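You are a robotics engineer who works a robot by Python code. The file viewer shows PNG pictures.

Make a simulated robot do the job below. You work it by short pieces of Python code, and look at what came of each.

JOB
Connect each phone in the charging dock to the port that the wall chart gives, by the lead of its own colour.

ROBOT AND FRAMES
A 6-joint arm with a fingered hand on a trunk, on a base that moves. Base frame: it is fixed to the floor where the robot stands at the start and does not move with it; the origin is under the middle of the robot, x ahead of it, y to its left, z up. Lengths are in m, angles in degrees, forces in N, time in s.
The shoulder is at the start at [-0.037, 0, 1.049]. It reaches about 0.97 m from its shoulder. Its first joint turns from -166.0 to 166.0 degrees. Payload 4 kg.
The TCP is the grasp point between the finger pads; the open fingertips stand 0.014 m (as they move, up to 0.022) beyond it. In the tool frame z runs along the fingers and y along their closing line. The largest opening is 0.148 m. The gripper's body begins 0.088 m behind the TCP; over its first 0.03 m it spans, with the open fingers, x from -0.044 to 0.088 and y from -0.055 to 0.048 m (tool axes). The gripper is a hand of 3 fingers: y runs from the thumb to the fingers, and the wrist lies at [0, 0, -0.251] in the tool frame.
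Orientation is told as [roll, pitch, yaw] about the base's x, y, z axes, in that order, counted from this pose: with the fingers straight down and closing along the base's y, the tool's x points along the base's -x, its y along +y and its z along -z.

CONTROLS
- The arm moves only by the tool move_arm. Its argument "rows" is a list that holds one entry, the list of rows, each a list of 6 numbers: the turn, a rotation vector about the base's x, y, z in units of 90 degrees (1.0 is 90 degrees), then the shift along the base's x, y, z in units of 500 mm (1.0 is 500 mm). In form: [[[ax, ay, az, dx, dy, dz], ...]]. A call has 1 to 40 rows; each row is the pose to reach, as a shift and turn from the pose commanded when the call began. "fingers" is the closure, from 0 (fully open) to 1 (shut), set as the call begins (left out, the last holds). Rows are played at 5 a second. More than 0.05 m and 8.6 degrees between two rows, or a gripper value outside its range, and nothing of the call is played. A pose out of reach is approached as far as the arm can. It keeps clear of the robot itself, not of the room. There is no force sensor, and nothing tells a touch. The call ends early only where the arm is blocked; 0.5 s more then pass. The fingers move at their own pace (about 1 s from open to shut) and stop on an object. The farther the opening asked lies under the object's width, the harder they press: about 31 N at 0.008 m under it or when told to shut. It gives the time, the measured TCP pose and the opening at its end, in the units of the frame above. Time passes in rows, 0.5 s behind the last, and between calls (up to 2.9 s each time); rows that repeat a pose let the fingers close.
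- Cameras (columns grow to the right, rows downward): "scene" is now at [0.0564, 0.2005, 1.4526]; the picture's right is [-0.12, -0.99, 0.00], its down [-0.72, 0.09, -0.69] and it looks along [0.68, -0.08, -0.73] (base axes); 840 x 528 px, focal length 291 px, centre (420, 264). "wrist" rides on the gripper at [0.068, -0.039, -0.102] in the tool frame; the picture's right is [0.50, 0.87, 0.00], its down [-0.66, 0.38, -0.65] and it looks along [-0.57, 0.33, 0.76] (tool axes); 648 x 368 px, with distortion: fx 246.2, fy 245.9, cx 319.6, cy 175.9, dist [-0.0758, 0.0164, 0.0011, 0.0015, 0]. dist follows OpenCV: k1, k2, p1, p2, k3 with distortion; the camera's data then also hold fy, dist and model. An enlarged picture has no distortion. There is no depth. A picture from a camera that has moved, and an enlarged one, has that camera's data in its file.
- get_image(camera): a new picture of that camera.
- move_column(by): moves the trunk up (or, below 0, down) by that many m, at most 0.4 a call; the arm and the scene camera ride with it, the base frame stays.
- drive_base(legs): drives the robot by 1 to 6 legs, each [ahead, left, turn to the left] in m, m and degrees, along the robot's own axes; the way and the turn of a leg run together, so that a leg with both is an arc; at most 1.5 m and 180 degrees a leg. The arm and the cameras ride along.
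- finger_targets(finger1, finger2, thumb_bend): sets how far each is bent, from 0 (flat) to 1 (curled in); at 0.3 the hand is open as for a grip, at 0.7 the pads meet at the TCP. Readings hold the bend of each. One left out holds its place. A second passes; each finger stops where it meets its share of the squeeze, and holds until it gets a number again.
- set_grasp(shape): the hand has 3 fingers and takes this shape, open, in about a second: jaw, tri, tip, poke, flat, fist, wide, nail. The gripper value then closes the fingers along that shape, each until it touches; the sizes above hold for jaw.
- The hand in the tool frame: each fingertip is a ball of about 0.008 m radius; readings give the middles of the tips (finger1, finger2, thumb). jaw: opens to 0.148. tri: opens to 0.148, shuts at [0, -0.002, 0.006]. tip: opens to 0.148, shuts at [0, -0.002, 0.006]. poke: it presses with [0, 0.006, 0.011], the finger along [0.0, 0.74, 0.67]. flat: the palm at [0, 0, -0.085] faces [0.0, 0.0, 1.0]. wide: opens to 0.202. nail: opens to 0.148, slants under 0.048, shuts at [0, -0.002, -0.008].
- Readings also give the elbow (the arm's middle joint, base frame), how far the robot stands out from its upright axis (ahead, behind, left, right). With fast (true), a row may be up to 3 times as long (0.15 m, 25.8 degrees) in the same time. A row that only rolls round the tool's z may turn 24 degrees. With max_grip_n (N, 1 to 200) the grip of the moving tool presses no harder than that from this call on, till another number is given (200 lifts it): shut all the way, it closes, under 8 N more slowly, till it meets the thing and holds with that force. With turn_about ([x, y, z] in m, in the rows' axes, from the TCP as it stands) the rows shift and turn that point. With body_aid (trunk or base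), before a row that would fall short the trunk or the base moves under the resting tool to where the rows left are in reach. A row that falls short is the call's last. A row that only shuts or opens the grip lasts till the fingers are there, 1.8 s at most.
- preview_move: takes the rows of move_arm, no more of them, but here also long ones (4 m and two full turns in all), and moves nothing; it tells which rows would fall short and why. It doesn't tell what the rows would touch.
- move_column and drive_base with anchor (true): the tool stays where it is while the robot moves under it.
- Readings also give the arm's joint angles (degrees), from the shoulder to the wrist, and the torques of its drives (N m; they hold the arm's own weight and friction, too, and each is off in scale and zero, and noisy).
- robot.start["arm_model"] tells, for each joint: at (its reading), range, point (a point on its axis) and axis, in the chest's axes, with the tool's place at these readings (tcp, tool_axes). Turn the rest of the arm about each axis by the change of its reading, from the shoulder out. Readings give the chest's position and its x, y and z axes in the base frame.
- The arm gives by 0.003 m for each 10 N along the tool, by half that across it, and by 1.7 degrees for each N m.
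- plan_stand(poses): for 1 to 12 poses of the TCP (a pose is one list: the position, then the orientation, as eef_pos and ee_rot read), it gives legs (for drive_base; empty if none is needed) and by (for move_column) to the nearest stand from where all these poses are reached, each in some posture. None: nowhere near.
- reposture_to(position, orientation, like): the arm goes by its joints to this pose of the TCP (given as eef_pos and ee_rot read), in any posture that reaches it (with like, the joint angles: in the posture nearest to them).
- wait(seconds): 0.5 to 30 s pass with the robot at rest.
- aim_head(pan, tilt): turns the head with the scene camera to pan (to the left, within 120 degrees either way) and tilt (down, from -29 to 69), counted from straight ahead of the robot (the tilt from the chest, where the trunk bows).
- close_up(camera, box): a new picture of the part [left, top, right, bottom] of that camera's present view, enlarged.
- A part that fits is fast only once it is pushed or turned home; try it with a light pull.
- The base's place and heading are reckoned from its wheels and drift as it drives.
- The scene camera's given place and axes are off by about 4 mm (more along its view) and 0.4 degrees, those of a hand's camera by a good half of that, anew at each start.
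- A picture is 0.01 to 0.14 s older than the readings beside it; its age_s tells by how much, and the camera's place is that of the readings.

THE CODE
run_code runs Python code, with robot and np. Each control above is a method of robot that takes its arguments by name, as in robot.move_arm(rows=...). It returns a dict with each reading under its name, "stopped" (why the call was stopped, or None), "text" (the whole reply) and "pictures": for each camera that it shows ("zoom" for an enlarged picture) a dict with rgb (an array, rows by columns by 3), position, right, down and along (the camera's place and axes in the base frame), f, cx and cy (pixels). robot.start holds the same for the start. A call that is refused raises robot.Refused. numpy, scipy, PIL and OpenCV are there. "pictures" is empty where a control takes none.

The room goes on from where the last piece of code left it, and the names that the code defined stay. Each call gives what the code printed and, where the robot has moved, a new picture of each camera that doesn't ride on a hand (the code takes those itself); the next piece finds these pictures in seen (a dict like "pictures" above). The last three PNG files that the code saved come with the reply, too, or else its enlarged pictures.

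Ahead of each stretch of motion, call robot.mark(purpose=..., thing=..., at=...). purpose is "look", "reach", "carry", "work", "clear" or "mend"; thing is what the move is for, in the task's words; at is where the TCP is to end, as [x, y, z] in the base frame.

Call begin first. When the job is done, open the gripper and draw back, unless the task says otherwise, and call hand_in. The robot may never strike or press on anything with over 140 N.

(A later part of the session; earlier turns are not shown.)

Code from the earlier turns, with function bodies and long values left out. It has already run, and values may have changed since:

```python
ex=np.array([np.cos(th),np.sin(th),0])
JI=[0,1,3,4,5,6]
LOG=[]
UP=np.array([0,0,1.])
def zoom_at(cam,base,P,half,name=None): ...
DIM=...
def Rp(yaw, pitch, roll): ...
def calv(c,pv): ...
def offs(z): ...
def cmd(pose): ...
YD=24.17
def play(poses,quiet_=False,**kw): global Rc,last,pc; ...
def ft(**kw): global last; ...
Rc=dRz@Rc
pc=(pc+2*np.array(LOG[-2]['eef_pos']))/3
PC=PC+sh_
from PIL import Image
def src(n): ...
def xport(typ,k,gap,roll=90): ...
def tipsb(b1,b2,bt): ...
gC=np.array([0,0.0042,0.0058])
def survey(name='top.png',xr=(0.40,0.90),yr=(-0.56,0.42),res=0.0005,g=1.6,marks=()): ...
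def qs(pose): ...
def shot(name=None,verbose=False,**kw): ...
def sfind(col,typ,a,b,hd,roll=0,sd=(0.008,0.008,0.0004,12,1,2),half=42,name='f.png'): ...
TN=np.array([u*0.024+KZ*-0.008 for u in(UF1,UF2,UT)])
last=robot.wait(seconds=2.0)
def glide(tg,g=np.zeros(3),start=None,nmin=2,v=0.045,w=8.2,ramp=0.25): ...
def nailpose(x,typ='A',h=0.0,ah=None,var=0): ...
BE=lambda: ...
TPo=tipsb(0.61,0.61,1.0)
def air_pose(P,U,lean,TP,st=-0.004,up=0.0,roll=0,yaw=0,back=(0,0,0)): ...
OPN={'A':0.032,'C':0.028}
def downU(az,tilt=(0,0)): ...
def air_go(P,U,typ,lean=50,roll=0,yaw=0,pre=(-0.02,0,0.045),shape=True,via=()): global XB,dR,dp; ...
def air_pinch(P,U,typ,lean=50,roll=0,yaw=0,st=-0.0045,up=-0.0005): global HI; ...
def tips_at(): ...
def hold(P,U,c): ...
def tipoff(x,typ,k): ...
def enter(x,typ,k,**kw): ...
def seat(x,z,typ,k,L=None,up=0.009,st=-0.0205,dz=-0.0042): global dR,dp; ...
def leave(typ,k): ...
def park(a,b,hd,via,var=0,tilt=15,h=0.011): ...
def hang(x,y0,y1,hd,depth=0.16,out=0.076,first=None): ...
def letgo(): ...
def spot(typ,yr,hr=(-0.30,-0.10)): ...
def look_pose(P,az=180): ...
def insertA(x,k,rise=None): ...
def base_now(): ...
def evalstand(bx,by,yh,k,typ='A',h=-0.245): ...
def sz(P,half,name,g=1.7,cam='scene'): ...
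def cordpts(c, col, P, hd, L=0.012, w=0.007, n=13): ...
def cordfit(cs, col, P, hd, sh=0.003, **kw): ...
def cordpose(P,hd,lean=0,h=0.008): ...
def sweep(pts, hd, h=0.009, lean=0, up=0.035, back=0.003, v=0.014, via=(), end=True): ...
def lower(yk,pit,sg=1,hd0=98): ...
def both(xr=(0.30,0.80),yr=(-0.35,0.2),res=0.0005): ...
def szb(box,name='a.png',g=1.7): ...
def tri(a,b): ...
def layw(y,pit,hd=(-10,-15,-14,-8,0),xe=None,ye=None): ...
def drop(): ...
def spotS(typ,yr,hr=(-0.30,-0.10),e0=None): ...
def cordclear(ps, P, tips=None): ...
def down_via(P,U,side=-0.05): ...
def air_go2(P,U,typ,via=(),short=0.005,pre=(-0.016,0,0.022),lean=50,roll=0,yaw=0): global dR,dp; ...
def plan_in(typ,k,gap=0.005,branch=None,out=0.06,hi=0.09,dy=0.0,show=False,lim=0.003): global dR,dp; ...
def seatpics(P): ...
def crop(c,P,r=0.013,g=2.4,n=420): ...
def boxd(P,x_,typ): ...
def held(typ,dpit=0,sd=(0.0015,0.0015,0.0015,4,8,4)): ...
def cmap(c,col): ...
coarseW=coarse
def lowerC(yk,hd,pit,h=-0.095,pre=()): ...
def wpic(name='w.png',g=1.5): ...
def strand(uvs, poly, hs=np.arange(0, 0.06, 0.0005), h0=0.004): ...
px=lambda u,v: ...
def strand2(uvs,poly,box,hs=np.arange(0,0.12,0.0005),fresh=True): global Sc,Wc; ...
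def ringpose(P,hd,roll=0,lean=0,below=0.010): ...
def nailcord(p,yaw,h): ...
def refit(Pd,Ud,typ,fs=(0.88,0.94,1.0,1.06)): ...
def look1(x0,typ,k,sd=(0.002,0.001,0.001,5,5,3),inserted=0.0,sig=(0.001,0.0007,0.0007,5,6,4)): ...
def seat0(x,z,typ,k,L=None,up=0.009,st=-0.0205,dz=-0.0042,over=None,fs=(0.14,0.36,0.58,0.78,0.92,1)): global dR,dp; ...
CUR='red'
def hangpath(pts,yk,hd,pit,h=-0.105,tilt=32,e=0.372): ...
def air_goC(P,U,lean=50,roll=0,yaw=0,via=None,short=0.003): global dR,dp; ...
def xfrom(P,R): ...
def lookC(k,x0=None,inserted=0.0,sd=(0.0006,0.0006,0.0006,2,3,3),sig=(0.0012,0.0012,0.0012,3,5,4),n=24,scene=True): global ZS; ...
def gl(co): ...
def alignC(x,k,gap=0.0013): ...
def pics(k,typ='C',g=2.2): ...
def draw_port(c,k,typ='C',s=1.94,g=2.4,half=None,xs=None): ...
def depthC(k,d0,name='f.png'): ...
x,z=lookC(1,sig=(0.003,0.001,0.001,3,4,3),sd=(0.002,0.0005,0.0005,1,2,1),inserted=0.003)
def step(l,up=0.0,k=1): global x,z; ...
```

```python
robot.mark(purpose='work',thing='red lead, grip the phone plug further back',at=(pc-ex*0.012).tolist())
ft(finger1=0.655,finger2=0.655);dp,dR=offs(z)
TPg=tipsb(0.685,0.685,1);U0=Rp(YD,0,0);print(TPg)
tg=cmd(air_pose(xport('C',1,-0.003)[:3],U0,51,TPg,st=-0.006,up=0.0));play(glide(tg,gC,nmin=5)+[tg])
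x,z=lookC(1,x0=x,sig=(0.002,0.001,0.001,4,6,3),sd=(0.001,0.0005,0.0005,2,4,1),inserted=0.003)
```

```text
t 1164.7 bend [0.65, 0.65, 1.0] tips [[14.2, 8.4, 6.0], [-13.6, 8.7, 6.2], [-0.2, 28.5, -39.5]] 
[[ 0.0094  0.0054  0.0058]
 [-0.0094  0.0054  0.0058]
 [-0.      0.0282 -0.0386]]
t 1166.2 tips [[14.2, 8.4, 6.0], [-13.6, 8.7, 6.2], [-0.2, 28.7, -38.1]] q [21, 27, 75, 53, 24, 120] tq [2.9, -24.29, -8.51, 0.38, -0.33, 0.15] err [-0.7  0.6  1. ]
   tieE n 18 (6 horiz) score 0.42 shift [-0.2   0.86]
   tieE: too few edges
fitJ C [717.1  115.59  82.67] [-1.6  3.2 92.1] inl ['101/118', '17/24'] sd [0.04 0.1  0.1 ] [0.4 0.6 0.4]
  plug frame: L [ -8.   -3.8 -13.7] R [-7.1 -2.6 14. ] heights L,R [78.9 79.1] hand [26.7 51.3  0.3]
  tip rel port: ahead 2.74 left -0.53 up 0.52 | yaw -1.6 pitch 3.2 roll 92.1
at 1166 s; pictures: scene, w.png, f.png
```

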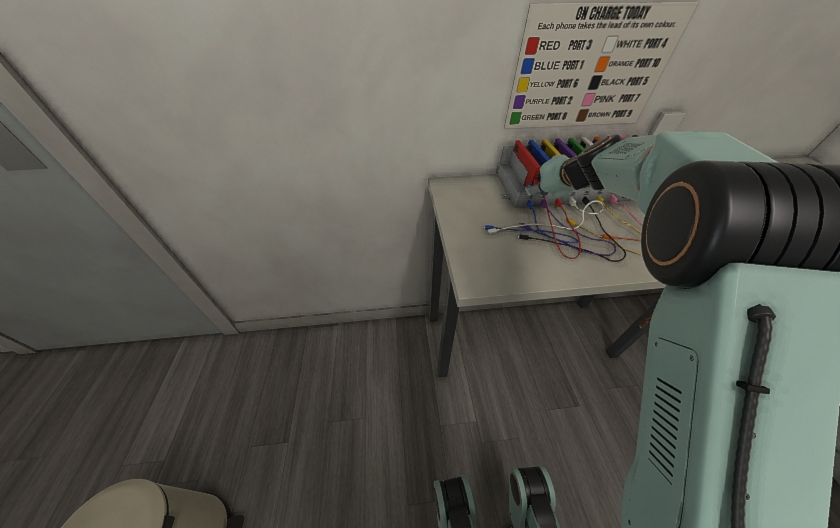

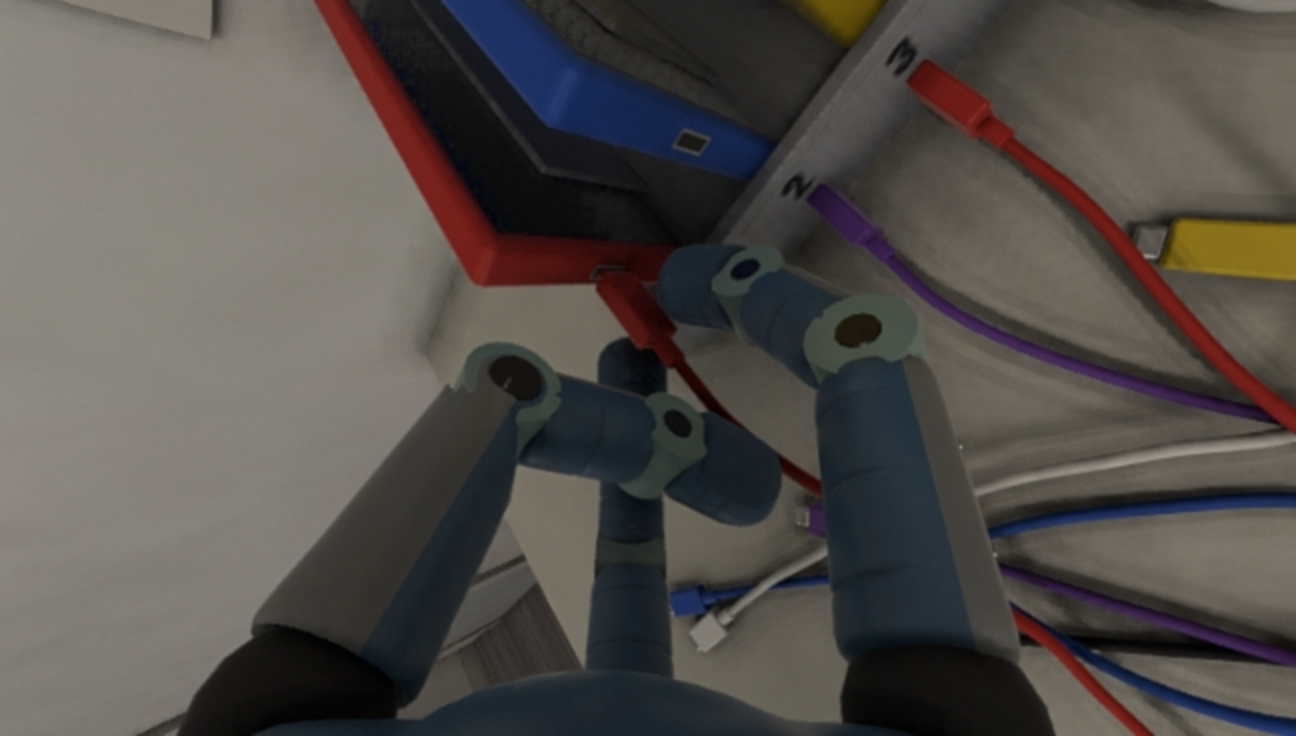

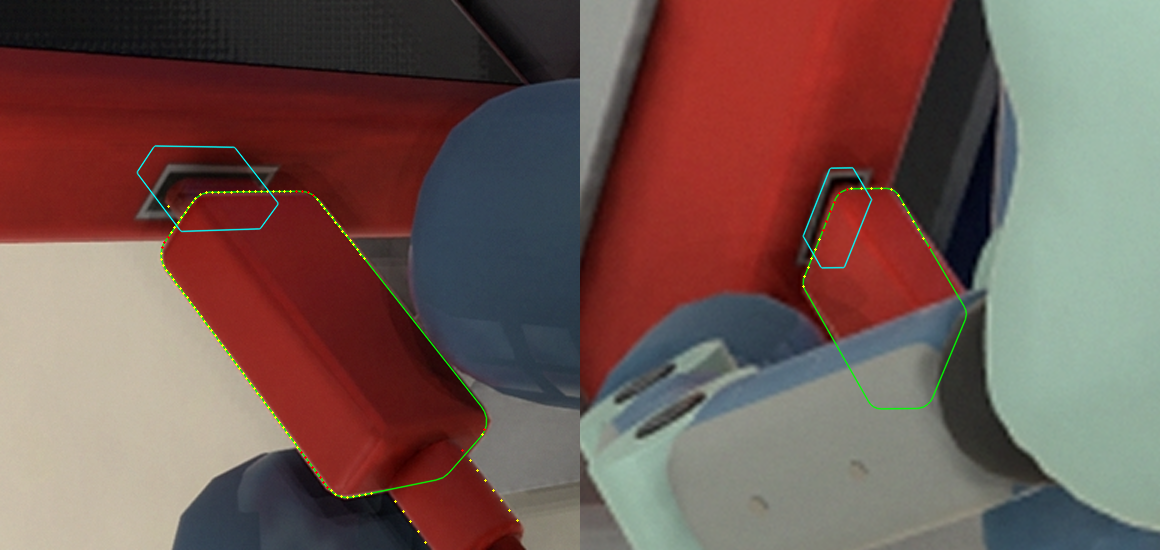

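```python
play([(pc+UP*0.0008,Rc)]);ft(finger1=0.712,finger2=0.712)
x,z=lookC(1,x0=x,sig=(0.002,0.001,0.001,4,6,3),sd=(0.001,0.0005,0.0005,2,4,1),inserted=0.003)
p0=pc.copy();robot.mark(purpose='work',thing='red lead, press the phone plug home',at=(p0+ex*0.012).tolist());print(np.array(last['joint torques'])[JI])
play([(p0+ex*l*1e-3-UP*l*0.06e-3,Rc) for l in(2,5,7.5)]);x[:3]+=ex*0.0008;step(1.5)
```

```text
t 1166.4 tips [[14.2, 8.4, 6.0], [-13.6, 8.7, 6.2], [-0.2, 28.7, -38.1]] q [21, 27, 75, 53, 24, 120] tq [2.52, -23.63, -8.44, 0.31, -0.22, 0.11] err [-0.7  0.5  0.3]
t 1167.6 bend [0.69, 0.69, 1.0] tips [[9.1, 3.7, 7.3], [-9.2, 3.2, 7.0], [-0.4, 27.3, -40.3]] 
   tieE n 15 (6 horiz) score 0.42 shift [0.38 0.61]
   tieE n 8 (0 horiz) score 0.11 shift [0.7  0.62]
fitJ C [717.32 115.88  83.99] [-1.5 -2.8 90.8] inl ['66/70', '12/18'] sd [0.06 0.11 0.1 ] [0.6 1.  1. ]
  plug frame: L [-5.2 -1.8 -8.5] R [-4.6 -2.2  9.8] heights L,R [82.5 81.9] hand [26.8 51.2  0.2]
  tip rel port: ahead 2.97 left -0.20 up 0.03 | yaw -1.5 pitch -2.8 roll 90.8
[  1.68 -24.51 -10.29   0.74  -0.62   0.13]
t 1168.5 tips [[8.5, 5.2, 6.5], [-8.5, 5.0, 7.4], [0.1, 27.8, -39.6]] q [20, 27, 74, 51, 24, 122] tq [0.39, -25.42, -11.21, 1.24, -1.01, 0.06] err [-3.9 -1.7  0.9]
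t 1169.2 tips [[9.3, 6.0, 6.8], [-8.5, 5.0, 7.4], [0.3, 28.0, -41.5]] q [20, 28, 74, 51, 24, 123] tq [0.04, -25.44, -12.29, 1.35, -1.2, 0.08] err [-5.3 -1.9  2.2]
   tieE: too few edges
   tieE: too few edges
fitJ C [720.37 115.91  83.67] [-1.9  1.2 89.7] inl ['53/63', '9/14'] sd [0.05 0.18 0.16] [0.7 1.2 1.4]
  plug frame: L [-3.6 -0.5 -8.2] R [-4.1 -1.1  9.6] heights L,R [83.  82.5] hand [26.7 51.   0.4]
  tip rel port: ahead 6.03 left -0.29 up 0.94 | yaw -1.9 pitch 1.2 roll 89.7
at 1169 s; pictures: scene, a.png, w.png, f.png
```

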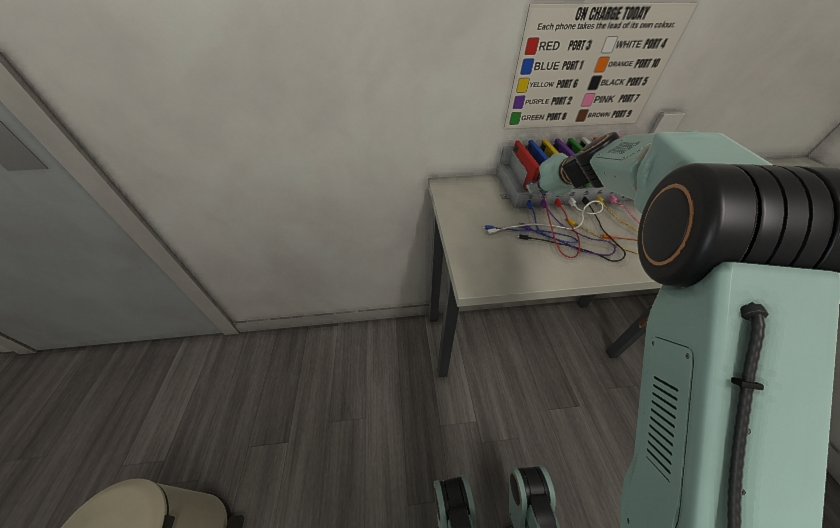

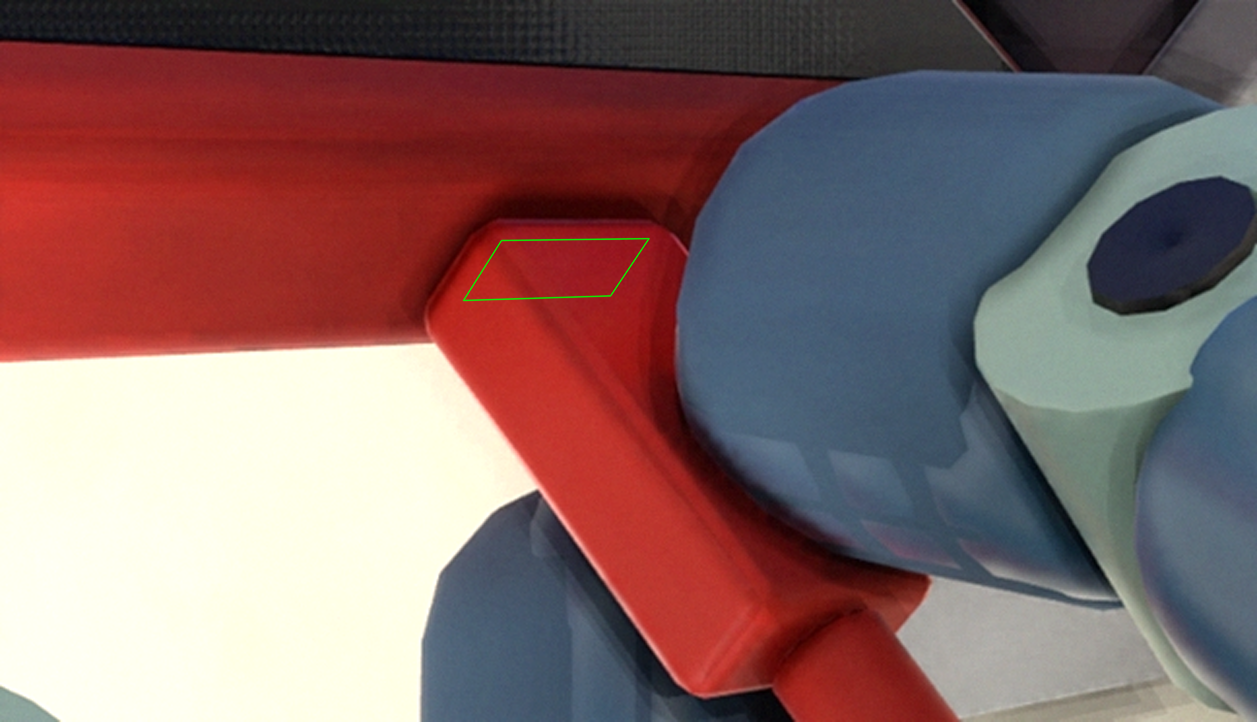

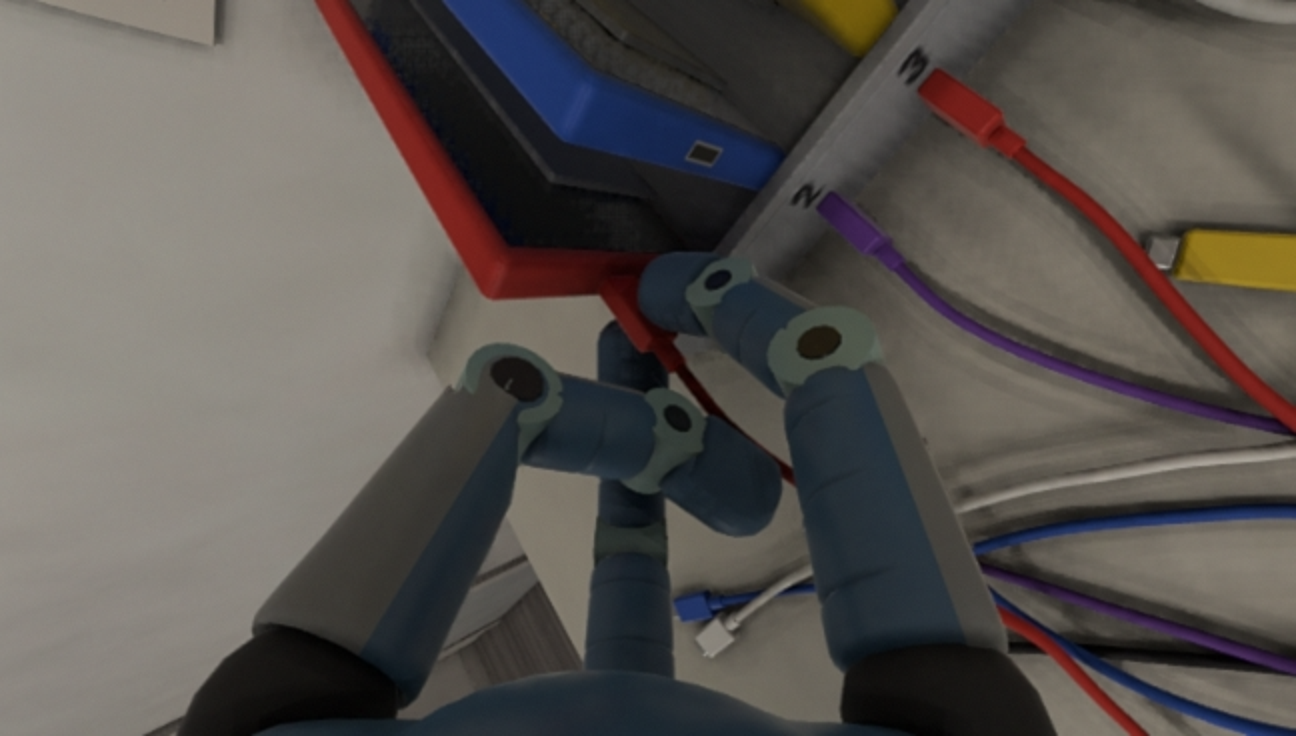

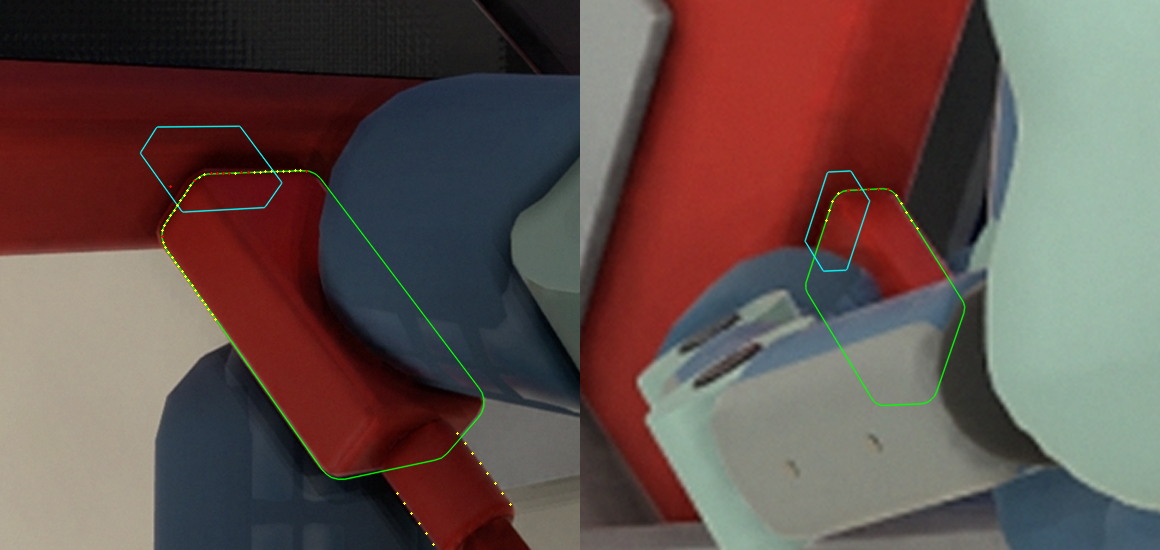

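```python
step(2.2,-0.3)
```

```text
t 1169.8 tips [[9.3, 6.0, 6.8], [-8.1, 5.5, 6.4], [0.3, 28.0, -41.5]] q [20, 28, 73, 50, 24, 123] tq [-0.38, -23.81, -12.35, 1.3, -1.22, 0.15] err [-5.6 -2.   2. ]
   tieE: too few edges
   tieE: too few edges
fitJ C [720.82 115.98  83.63] [-0.9  1.2 92.2] inl ['55/57', '5/13'] sd [0.06 0.16 0.16] [0.7 1.3 1.2]
  plug frame: L [-3.8 -0.5 -7.5] R [-3.5 -0.6  9.9] heights L,R [83.3 82.6] hand [26.7 51.   0.3]
  tip rel port: ahead 6.49 left 0.06 up 0.88 | yaw -0.9 pitch 1.2 roll 92.2
at 1170 s; pictures: scene, a.png, w.png, f.png
```

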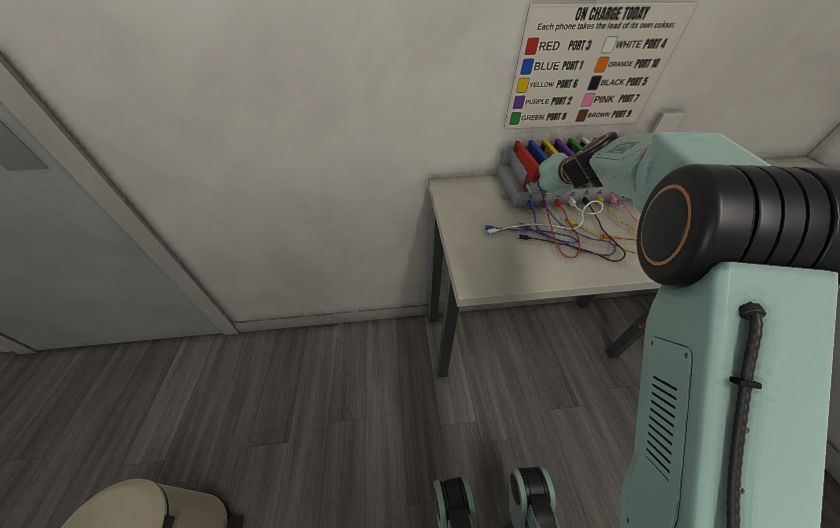

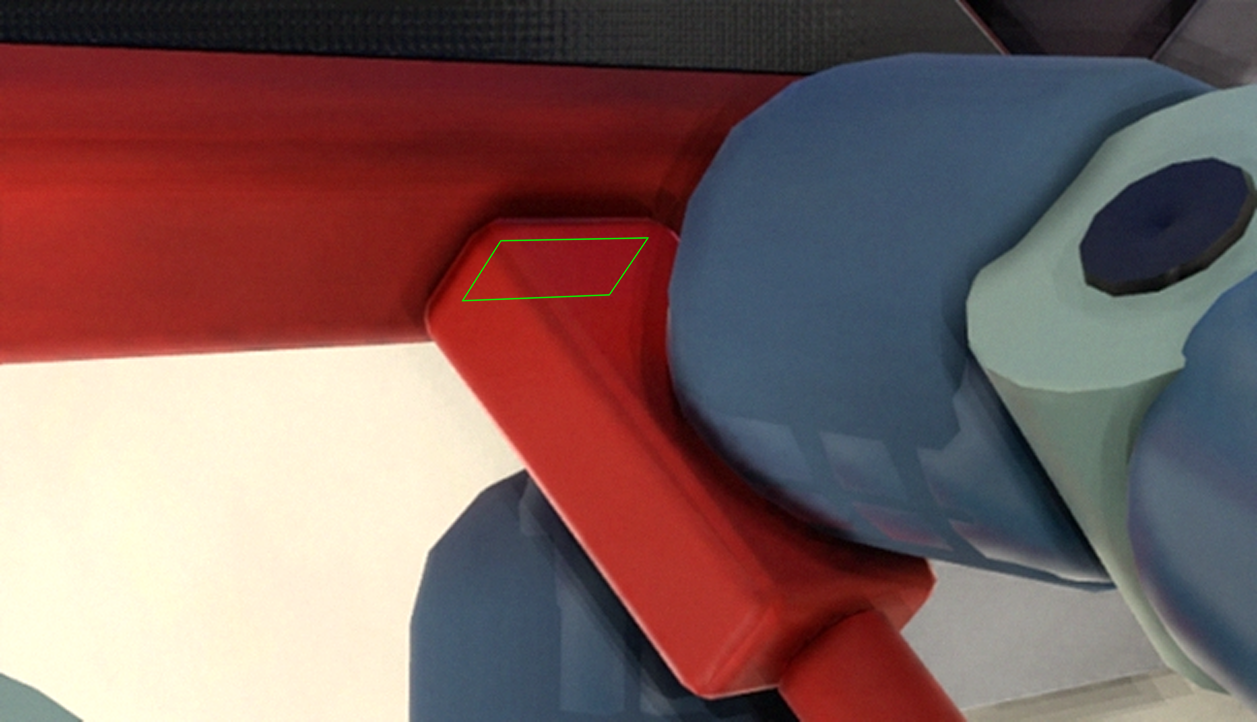

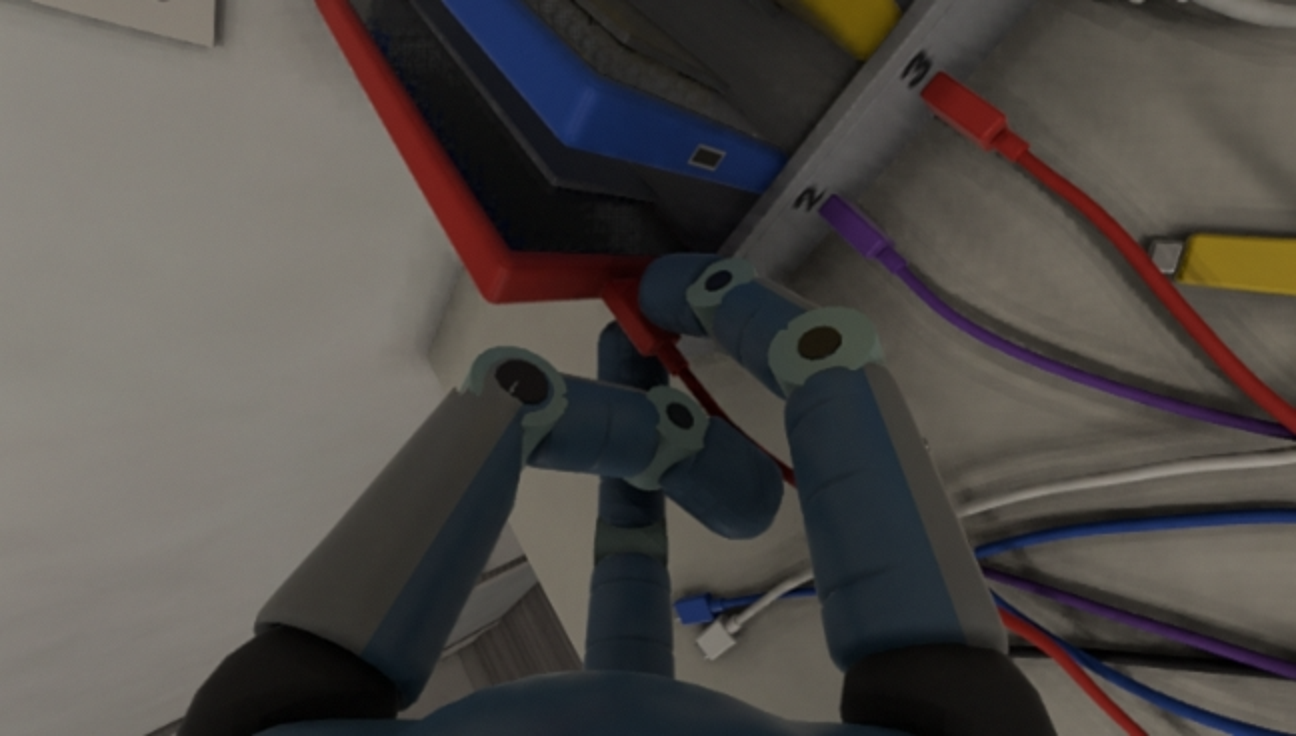

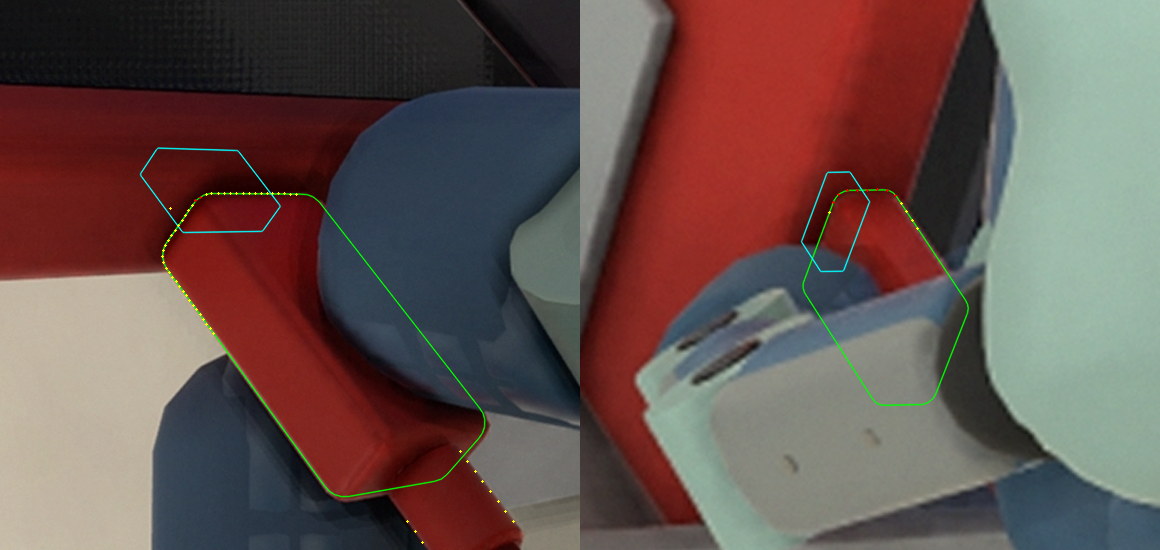

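```python
import time
print(DIM, CUR)
robot.mark(purpose='clear',thing='red lead, phone plug',at=(pc-ex*0.033+UP*0.024).tolist())
play([(pc-ex*0.0035,Rc),(pc-ex*0.007,Rc)])
W,pv=shot(verbose=False);z1=calv(zoom_at('wrist',calv(W,pv),PC[0]-ex*0.006,50),pv);Image.fromarray(draw_port(z1,1)).save('a.png')
ft(finger1=0.655,finger2=0.655)
W,pv=shot(verbose=False);z1=calv(zoom_at('wrist',calv(W,pv),PC[0]-ex*0.006,50),pv);Image.fromarray(draw_port(z1,1)).save('b.png')
x,z=lookC(1,x0=x,sig=(0.003,0.001,0.001,3,4,3),sd=(0.001,0.0005,0.0005,1,2,1),inserted=0.003)
```

```text
{'A': {'L': 0.02269, 'W': 0.01586, 'T': 0.00789, 'r': 0.00148, 'ml': 0.009, 'mw': 0.0118, 'mt': 0.0045}, 'C': {'L': 0.02272, 'W': 0.01236, 'T': 0.0068, 'r': 0.00155, 'ml': 0.0058, 'mw': 0.0083, 'mt': 0.0026}} red
t 1170.4 tips [[9.7, 4.3, 7.0], [-7.9, 3.7, 6.9], [0.0, 26.8, -41.1]] q [21, 27, 74, 52, 24, 121] tq [1.94, -23.86, -9.24, 0.72, -0.55, 0.08] err [0.1 0.5 1. ]
t 1171.6 bend [0.65, 0.65, 1.0] tips [[14.8, 7.7, 6.7], [-14.9, 8.5, 5.5], [0.1, 29.0, -39.1]] 
   tieE: too few edges
   tieE: too few edges
fitJ C [720.48 115.93  83.76] [-1.7  1.3 91.1] inl ['100/128', '16/23'] sd [0.03 0.07 0.08] [0.2 0.4 0.3]
  plug frame: L [ -8.1  -3.3 -14.1] R [-5.7 -3.1 15.5] heights L,R [80.5 80.2] hand [26.7 51.2  0.4]
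  tip rel port: ahead 6.14 left -0.23 up 1.06 | yaw -1.7 pitch 1.3 roll 91.1
at 1172 s; pictures: scene, b.png, w.png, f.png
```

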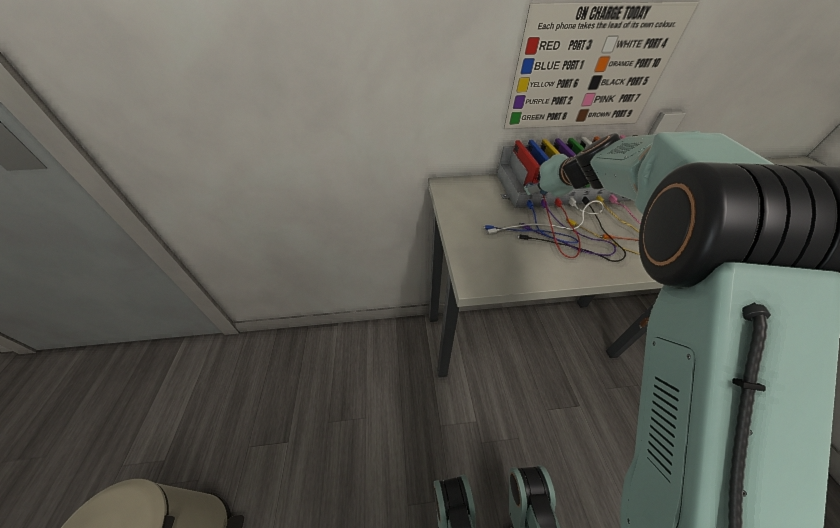

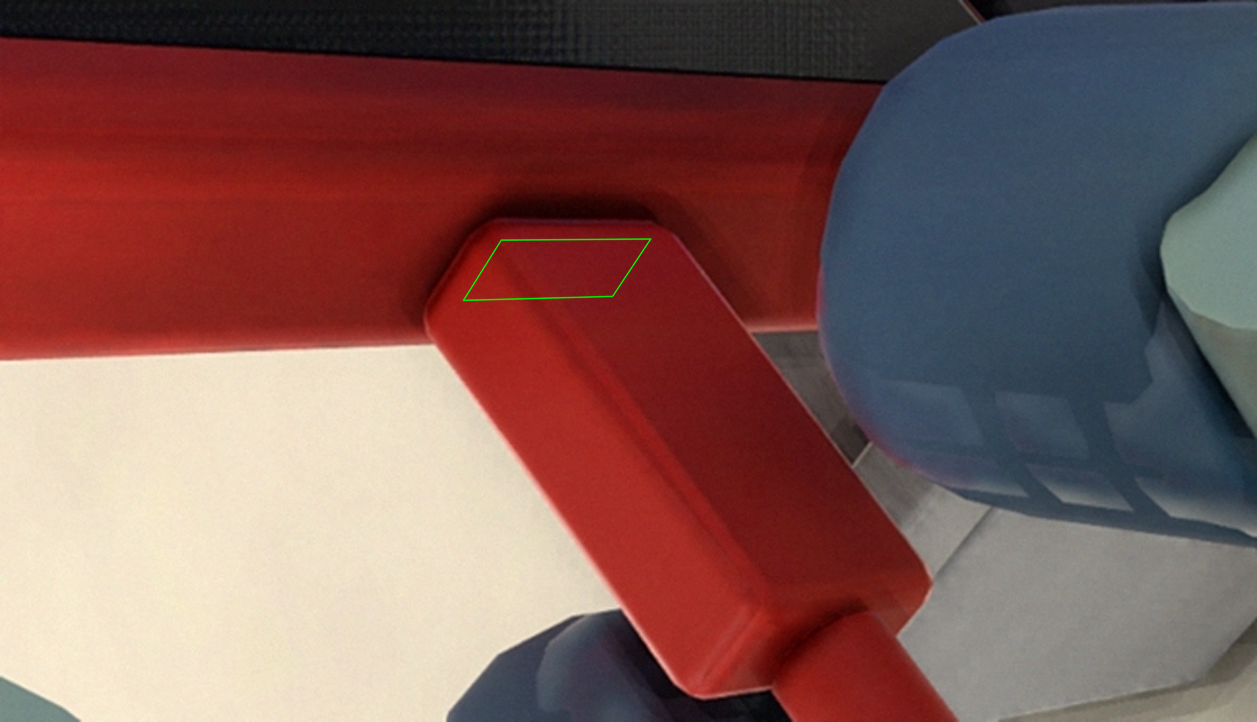

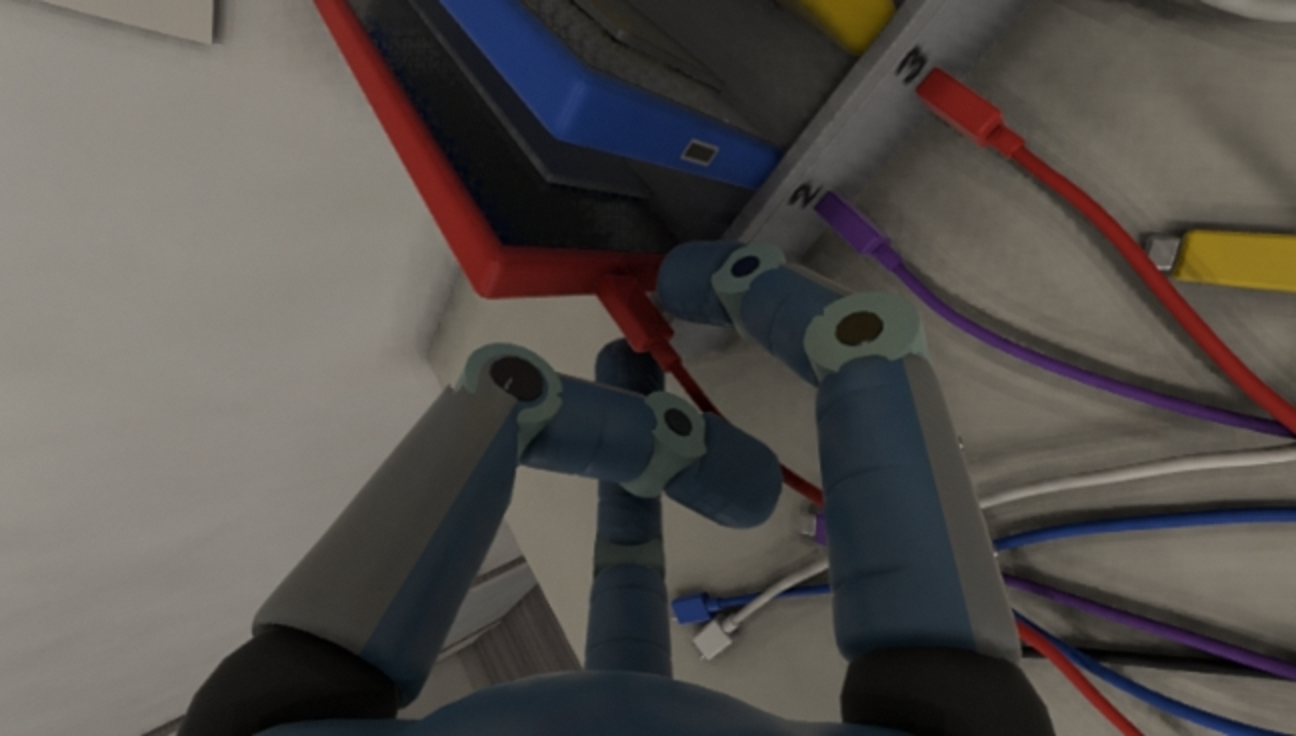

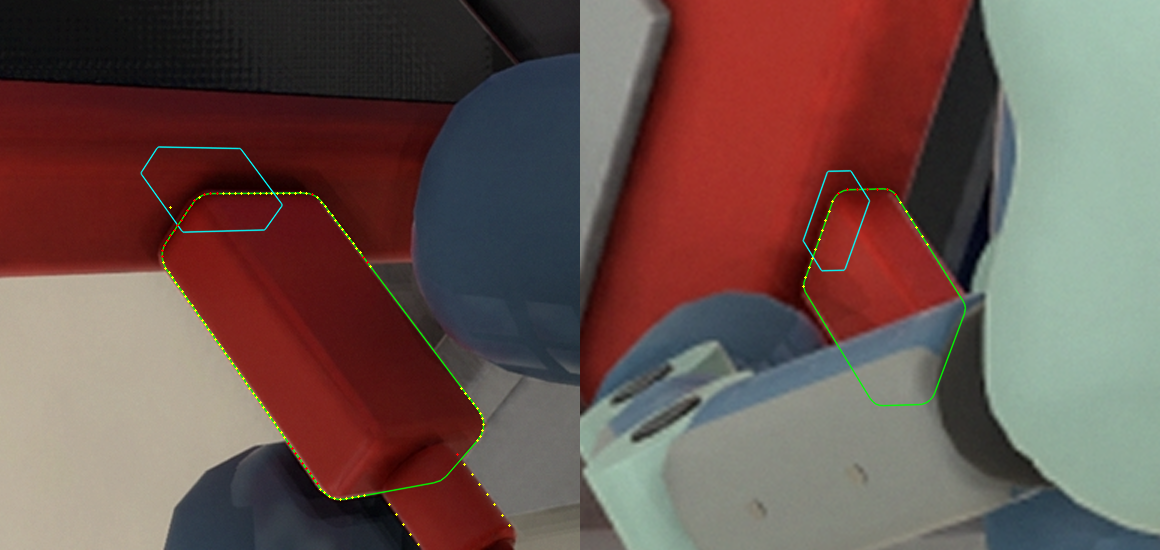

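```python
im=survey('top.png',xr=(0.42,0.76),yr=(-0.2,0.36),res=0.0004)
im=survey('top2.png',xr=(0.54,0.72),yr=(0.08,0.32),res=0.0002)
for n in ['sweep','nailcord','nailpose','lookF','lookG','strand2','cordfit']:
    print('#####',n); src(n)
print(OPN,TN,TPo,TPg)
```

```text
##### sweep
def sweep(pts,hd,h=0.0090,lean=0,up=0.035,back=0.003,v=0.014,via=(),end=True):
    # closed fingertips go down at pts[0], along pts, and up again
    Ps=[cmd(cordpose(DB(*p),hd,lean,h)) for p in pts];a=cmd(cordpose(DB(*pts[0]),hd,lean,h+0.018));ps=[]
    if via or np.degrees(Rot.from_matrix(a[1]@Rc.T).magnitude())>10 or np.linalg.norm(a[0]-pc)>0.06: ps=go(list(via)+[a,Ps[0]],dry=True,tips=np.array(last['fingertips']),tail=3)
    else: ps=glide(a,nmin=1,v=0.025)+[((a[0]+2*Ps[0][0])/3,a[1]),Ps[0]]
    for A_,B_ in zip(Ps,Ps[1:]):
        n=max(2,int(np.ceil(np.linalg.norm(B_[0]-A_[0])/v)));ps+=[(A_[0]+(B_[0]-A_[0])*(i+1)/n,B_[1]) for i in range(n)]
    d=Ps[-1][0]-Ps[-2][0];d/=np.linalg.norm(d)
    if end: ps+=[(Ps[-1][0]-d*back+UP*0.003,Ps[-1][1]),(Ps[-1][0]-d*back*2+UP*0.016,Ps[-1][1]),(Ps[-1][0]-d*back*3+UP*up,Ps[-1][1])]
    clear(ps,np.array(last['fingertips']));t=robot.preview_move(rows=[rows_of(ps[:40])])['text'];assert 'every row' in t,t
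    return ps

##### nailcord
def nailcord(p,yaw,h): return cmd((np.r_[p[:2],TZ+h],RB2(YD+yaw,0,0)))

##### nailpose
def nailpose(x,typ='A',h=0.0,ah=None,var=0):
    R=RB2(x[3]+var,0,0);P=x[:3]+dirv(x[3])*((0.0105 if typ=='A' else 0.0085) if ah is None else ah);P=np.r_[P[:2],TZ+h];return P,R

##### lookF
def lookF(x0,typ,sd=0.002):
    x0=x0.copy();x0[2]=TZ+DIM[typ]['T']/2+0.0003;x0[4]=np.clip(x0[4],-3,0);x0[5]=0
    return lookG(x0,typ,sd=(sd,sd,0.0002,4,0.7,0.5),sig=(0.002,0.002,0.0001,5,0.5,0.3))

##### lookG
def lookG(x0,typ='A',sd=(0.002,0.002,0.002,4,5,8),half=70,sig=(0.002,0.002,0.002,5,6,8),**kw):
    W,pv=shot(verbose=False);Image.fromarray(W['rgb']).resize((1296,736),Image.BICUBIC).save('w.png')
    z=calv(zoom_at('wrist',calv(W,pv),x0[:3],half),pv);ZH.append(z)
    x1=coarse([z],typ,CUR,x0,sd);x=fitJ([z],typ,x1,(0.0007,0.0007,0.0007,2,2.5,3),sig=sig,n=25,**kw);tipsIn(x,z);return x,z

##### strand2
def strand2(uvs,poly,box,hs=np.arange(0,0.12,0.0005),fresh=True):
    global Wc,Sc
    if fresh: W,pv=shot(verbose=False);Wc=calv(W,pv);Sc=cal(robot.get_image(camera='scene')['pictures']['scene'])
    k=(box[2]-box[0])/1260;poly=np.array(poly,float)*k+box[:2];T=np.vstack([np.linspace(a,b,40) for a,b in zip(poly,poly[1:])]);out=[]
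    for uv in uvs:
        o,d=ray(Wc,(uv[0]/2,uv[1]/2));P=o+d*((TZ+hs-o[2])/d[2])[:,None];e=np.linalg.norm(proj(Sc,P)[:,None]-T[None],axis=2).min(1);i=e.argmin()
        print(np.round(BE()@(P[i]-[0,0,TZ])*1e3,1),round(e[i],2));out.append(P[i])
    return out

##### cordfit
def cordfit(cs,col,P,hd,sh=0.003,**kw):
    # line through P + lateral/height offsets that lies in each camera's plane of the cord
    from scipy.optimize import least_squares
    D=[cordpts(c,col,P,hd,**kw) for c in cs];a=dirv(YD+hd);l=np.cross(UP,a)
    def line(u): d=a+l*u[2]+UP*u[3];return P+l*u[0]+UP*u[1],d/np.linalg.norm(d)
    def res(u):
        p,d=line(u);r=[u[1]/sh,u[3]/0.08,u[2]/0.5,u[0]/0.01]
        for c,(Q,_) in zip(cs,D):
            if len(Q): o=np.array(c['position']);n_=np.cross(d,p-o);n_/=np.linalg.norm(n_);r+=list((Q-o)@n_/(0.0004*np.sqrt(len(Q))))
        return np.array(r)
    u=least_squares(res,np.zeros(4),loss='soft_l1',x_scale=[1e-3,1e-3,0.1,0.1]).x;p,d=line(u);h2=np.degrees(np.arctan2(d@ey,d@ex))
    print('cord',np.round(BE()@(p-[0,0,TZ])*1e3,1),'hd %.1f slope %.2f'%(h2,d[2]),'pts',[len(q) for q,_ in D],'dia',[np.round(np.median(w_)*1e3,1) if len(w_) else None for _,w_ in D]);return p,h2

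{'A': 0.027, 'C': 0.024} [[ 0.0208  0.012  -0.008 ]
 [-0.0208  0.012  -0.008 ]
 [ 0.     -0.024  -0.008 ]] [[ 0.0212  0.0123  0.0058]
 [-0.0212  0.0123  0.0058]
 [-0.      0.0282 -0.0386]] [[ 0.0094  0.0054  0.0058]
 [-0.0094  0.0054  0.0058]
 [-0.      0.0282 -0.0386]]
at 1172 s; pictures: top.png, top2.png
```

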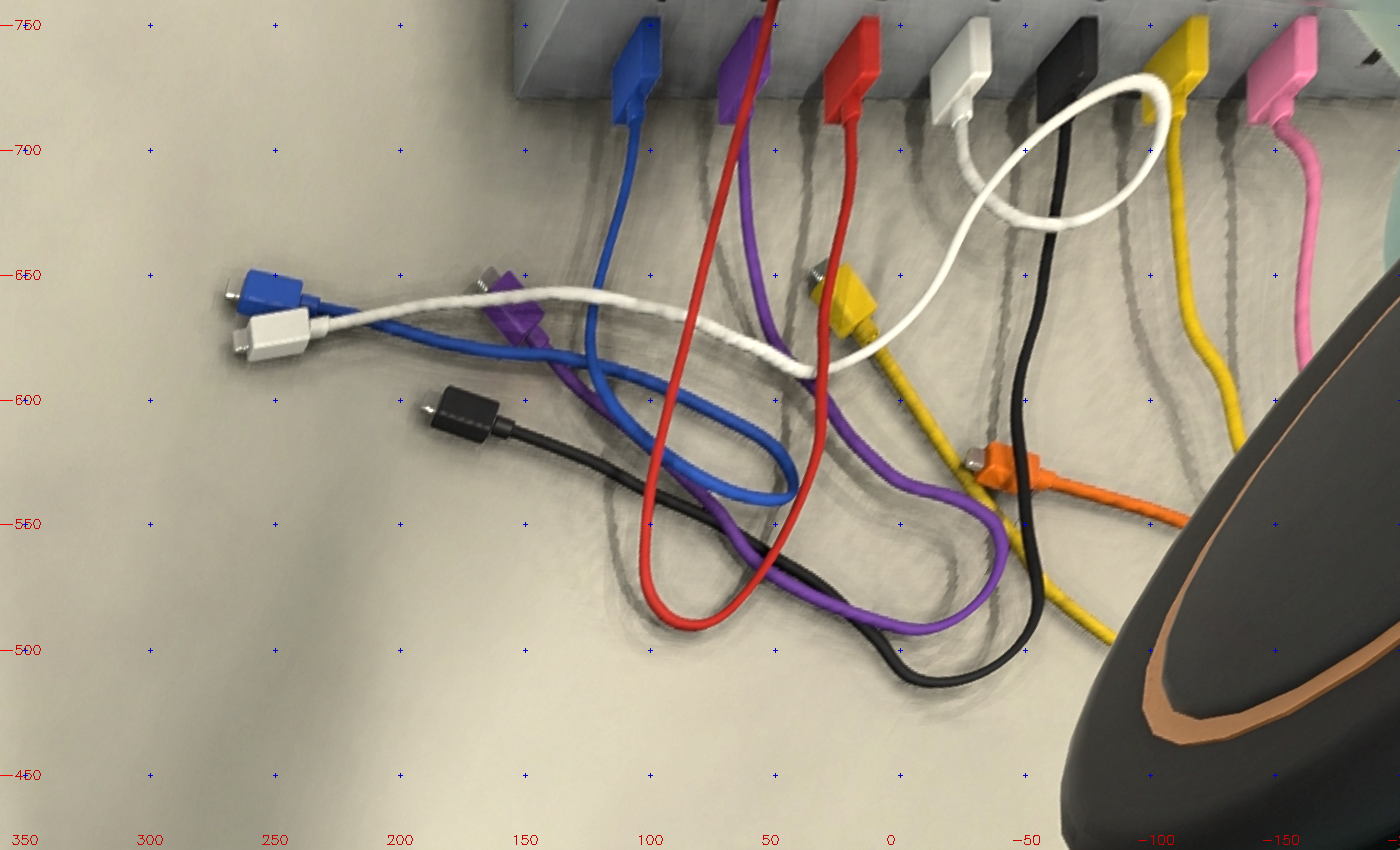

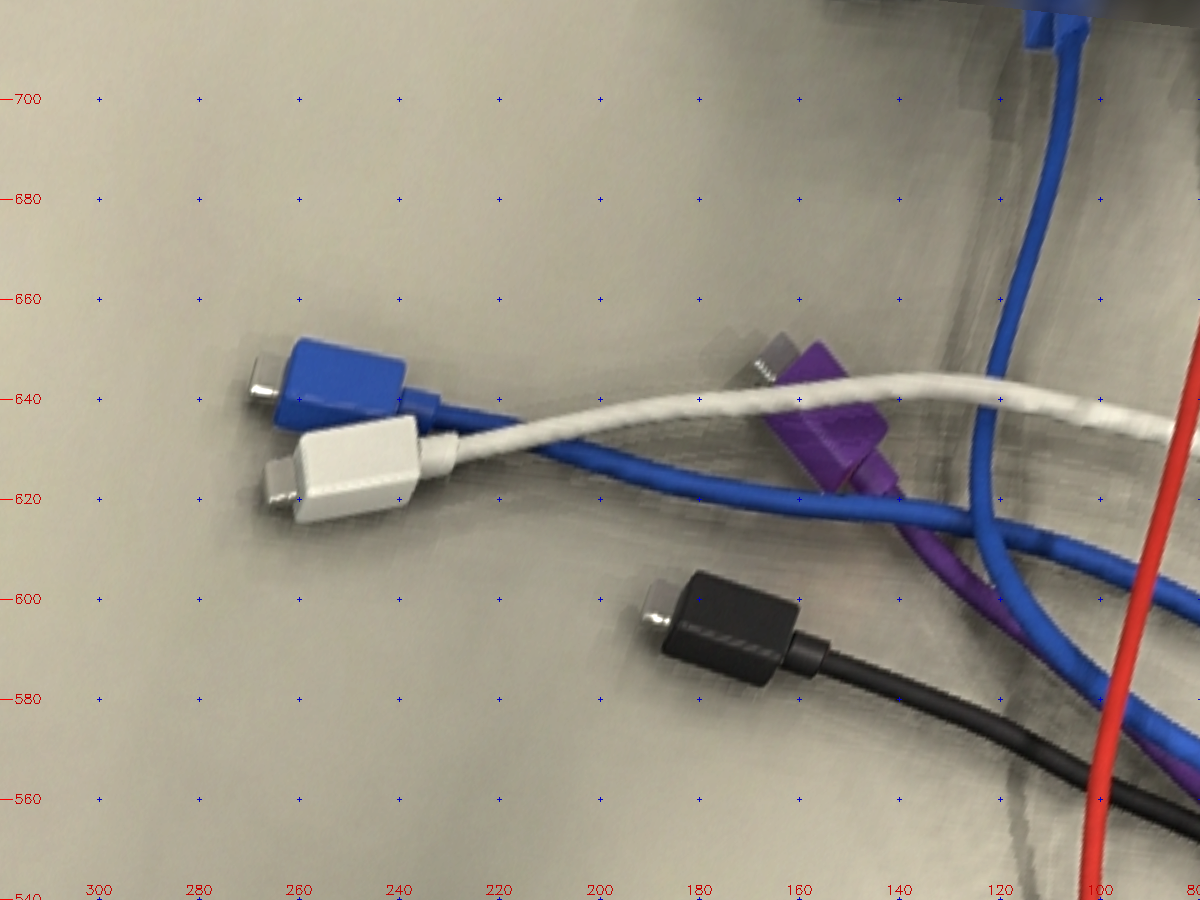

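```python
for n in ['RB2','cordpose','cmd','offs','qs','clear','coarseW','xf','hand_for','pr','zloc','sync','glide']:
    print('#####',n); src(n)
CUR='white';coarse=coarseW
xw=sfind('white','C',0.626,0.248,98)
for L in LOG[::-1]:
    if L['shape']=='nail' and L['opening']<0.002: print(L['t'],L['fingertips'],L['opening']);break
for var in (0,120,-120,180,60,-60):
    P,R=nailpose(xw,'C',h=0.02,var=var);print(var,np.round((BE()@R@np.array(TN).T).T*1e3).tolist(),qs((P,R)))
```

```text
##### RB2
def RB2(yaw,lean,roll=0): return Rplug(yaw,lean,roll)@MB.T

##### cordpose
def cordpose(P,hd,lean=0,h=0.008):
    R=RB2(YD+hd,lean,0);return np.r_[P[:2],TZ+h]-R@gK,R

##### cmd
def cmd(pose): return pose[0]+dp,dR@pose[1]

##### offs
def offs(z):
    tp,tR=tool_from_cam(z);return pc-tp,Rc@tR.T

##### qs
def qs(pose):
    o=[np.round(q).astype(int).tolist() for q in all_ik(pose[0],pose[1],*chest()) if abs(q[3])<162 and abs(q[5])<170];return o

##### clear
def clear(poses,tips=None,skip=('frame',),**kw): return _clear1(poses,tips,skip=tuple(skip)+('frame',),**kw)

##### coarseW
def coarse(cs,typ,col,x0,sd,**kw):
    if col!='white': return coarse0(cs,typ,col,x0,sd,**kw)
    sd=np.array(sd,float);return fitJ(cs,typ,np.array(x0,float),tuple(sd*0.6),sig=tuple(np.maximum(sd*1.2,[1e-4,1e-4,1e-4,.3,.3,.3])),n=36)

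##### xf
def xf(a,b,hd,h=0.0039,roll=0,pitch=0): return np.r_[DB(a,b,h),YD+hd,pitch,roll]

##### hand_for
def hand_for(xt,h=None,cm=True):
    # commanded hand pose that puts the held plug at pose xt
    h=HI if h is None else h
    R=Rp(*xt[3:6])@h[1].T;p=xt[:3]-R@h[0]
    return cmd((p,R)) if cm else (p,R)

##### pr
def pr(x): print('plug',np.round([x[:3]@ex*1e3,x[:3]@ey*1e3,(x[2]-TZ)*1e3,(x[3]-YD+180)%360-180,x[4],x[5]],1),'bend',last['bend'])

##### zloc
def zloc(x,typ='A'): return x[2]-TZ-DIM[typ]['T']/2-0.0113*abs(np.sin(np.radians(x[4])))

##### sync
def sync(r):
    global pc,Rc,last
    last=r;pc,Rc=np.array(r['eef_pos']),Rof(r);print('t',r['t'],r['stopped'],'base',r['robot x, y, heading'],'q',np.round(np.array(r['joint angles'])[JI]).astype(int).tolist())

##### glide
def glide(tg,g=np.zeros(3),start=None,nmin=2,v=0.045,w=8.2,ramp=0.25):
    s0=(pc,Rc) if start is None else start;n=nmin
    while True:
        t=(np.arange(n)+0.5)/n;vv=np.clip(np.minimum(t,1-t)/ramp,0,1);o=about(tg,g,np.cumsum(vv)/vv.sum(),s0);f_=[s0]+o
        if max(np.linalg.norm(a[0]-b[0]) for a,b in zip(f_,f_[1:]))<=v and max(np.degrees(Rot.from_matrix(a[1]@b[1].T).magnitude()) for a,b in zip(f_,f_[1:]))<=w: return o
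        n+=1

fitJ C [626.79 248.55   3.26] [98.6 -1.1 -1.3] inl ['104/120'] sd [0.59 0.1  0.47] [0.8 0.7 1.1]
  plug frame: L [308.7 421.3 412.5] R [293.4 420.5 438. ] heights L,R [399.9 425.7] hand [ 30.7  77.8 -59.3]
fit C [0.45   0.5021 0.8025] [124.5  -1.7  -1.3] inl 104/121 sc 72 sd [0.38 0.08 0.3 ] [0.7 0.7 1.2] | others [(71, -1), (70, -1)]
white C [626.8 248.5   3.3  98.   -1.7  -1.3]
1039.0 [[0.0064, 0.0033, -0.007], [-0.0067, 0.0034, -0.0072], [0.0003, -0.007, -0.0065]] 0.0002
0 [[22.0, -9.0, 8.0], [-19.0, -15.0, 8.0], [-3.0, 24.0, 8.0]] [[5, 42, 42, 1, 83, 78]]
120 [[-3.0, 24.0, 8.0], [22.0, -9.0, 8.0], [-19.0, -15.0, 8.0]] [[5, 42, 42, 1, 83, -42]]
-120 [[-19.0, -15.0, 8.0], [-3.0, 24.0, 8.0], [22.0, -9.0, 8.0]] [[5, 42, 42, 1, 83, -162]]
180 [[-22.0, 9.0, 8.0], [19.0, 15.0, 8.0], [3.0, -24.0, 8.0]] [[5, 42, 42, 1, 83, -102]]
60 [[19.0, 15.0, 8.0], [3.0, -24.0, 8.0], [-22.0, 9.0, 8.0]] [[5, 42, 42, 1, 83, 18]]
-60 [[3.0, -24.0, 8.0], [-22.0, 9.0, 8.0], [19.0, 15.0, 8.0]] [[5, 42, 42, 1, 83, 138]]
at 1172 s; pictures: f.png
```

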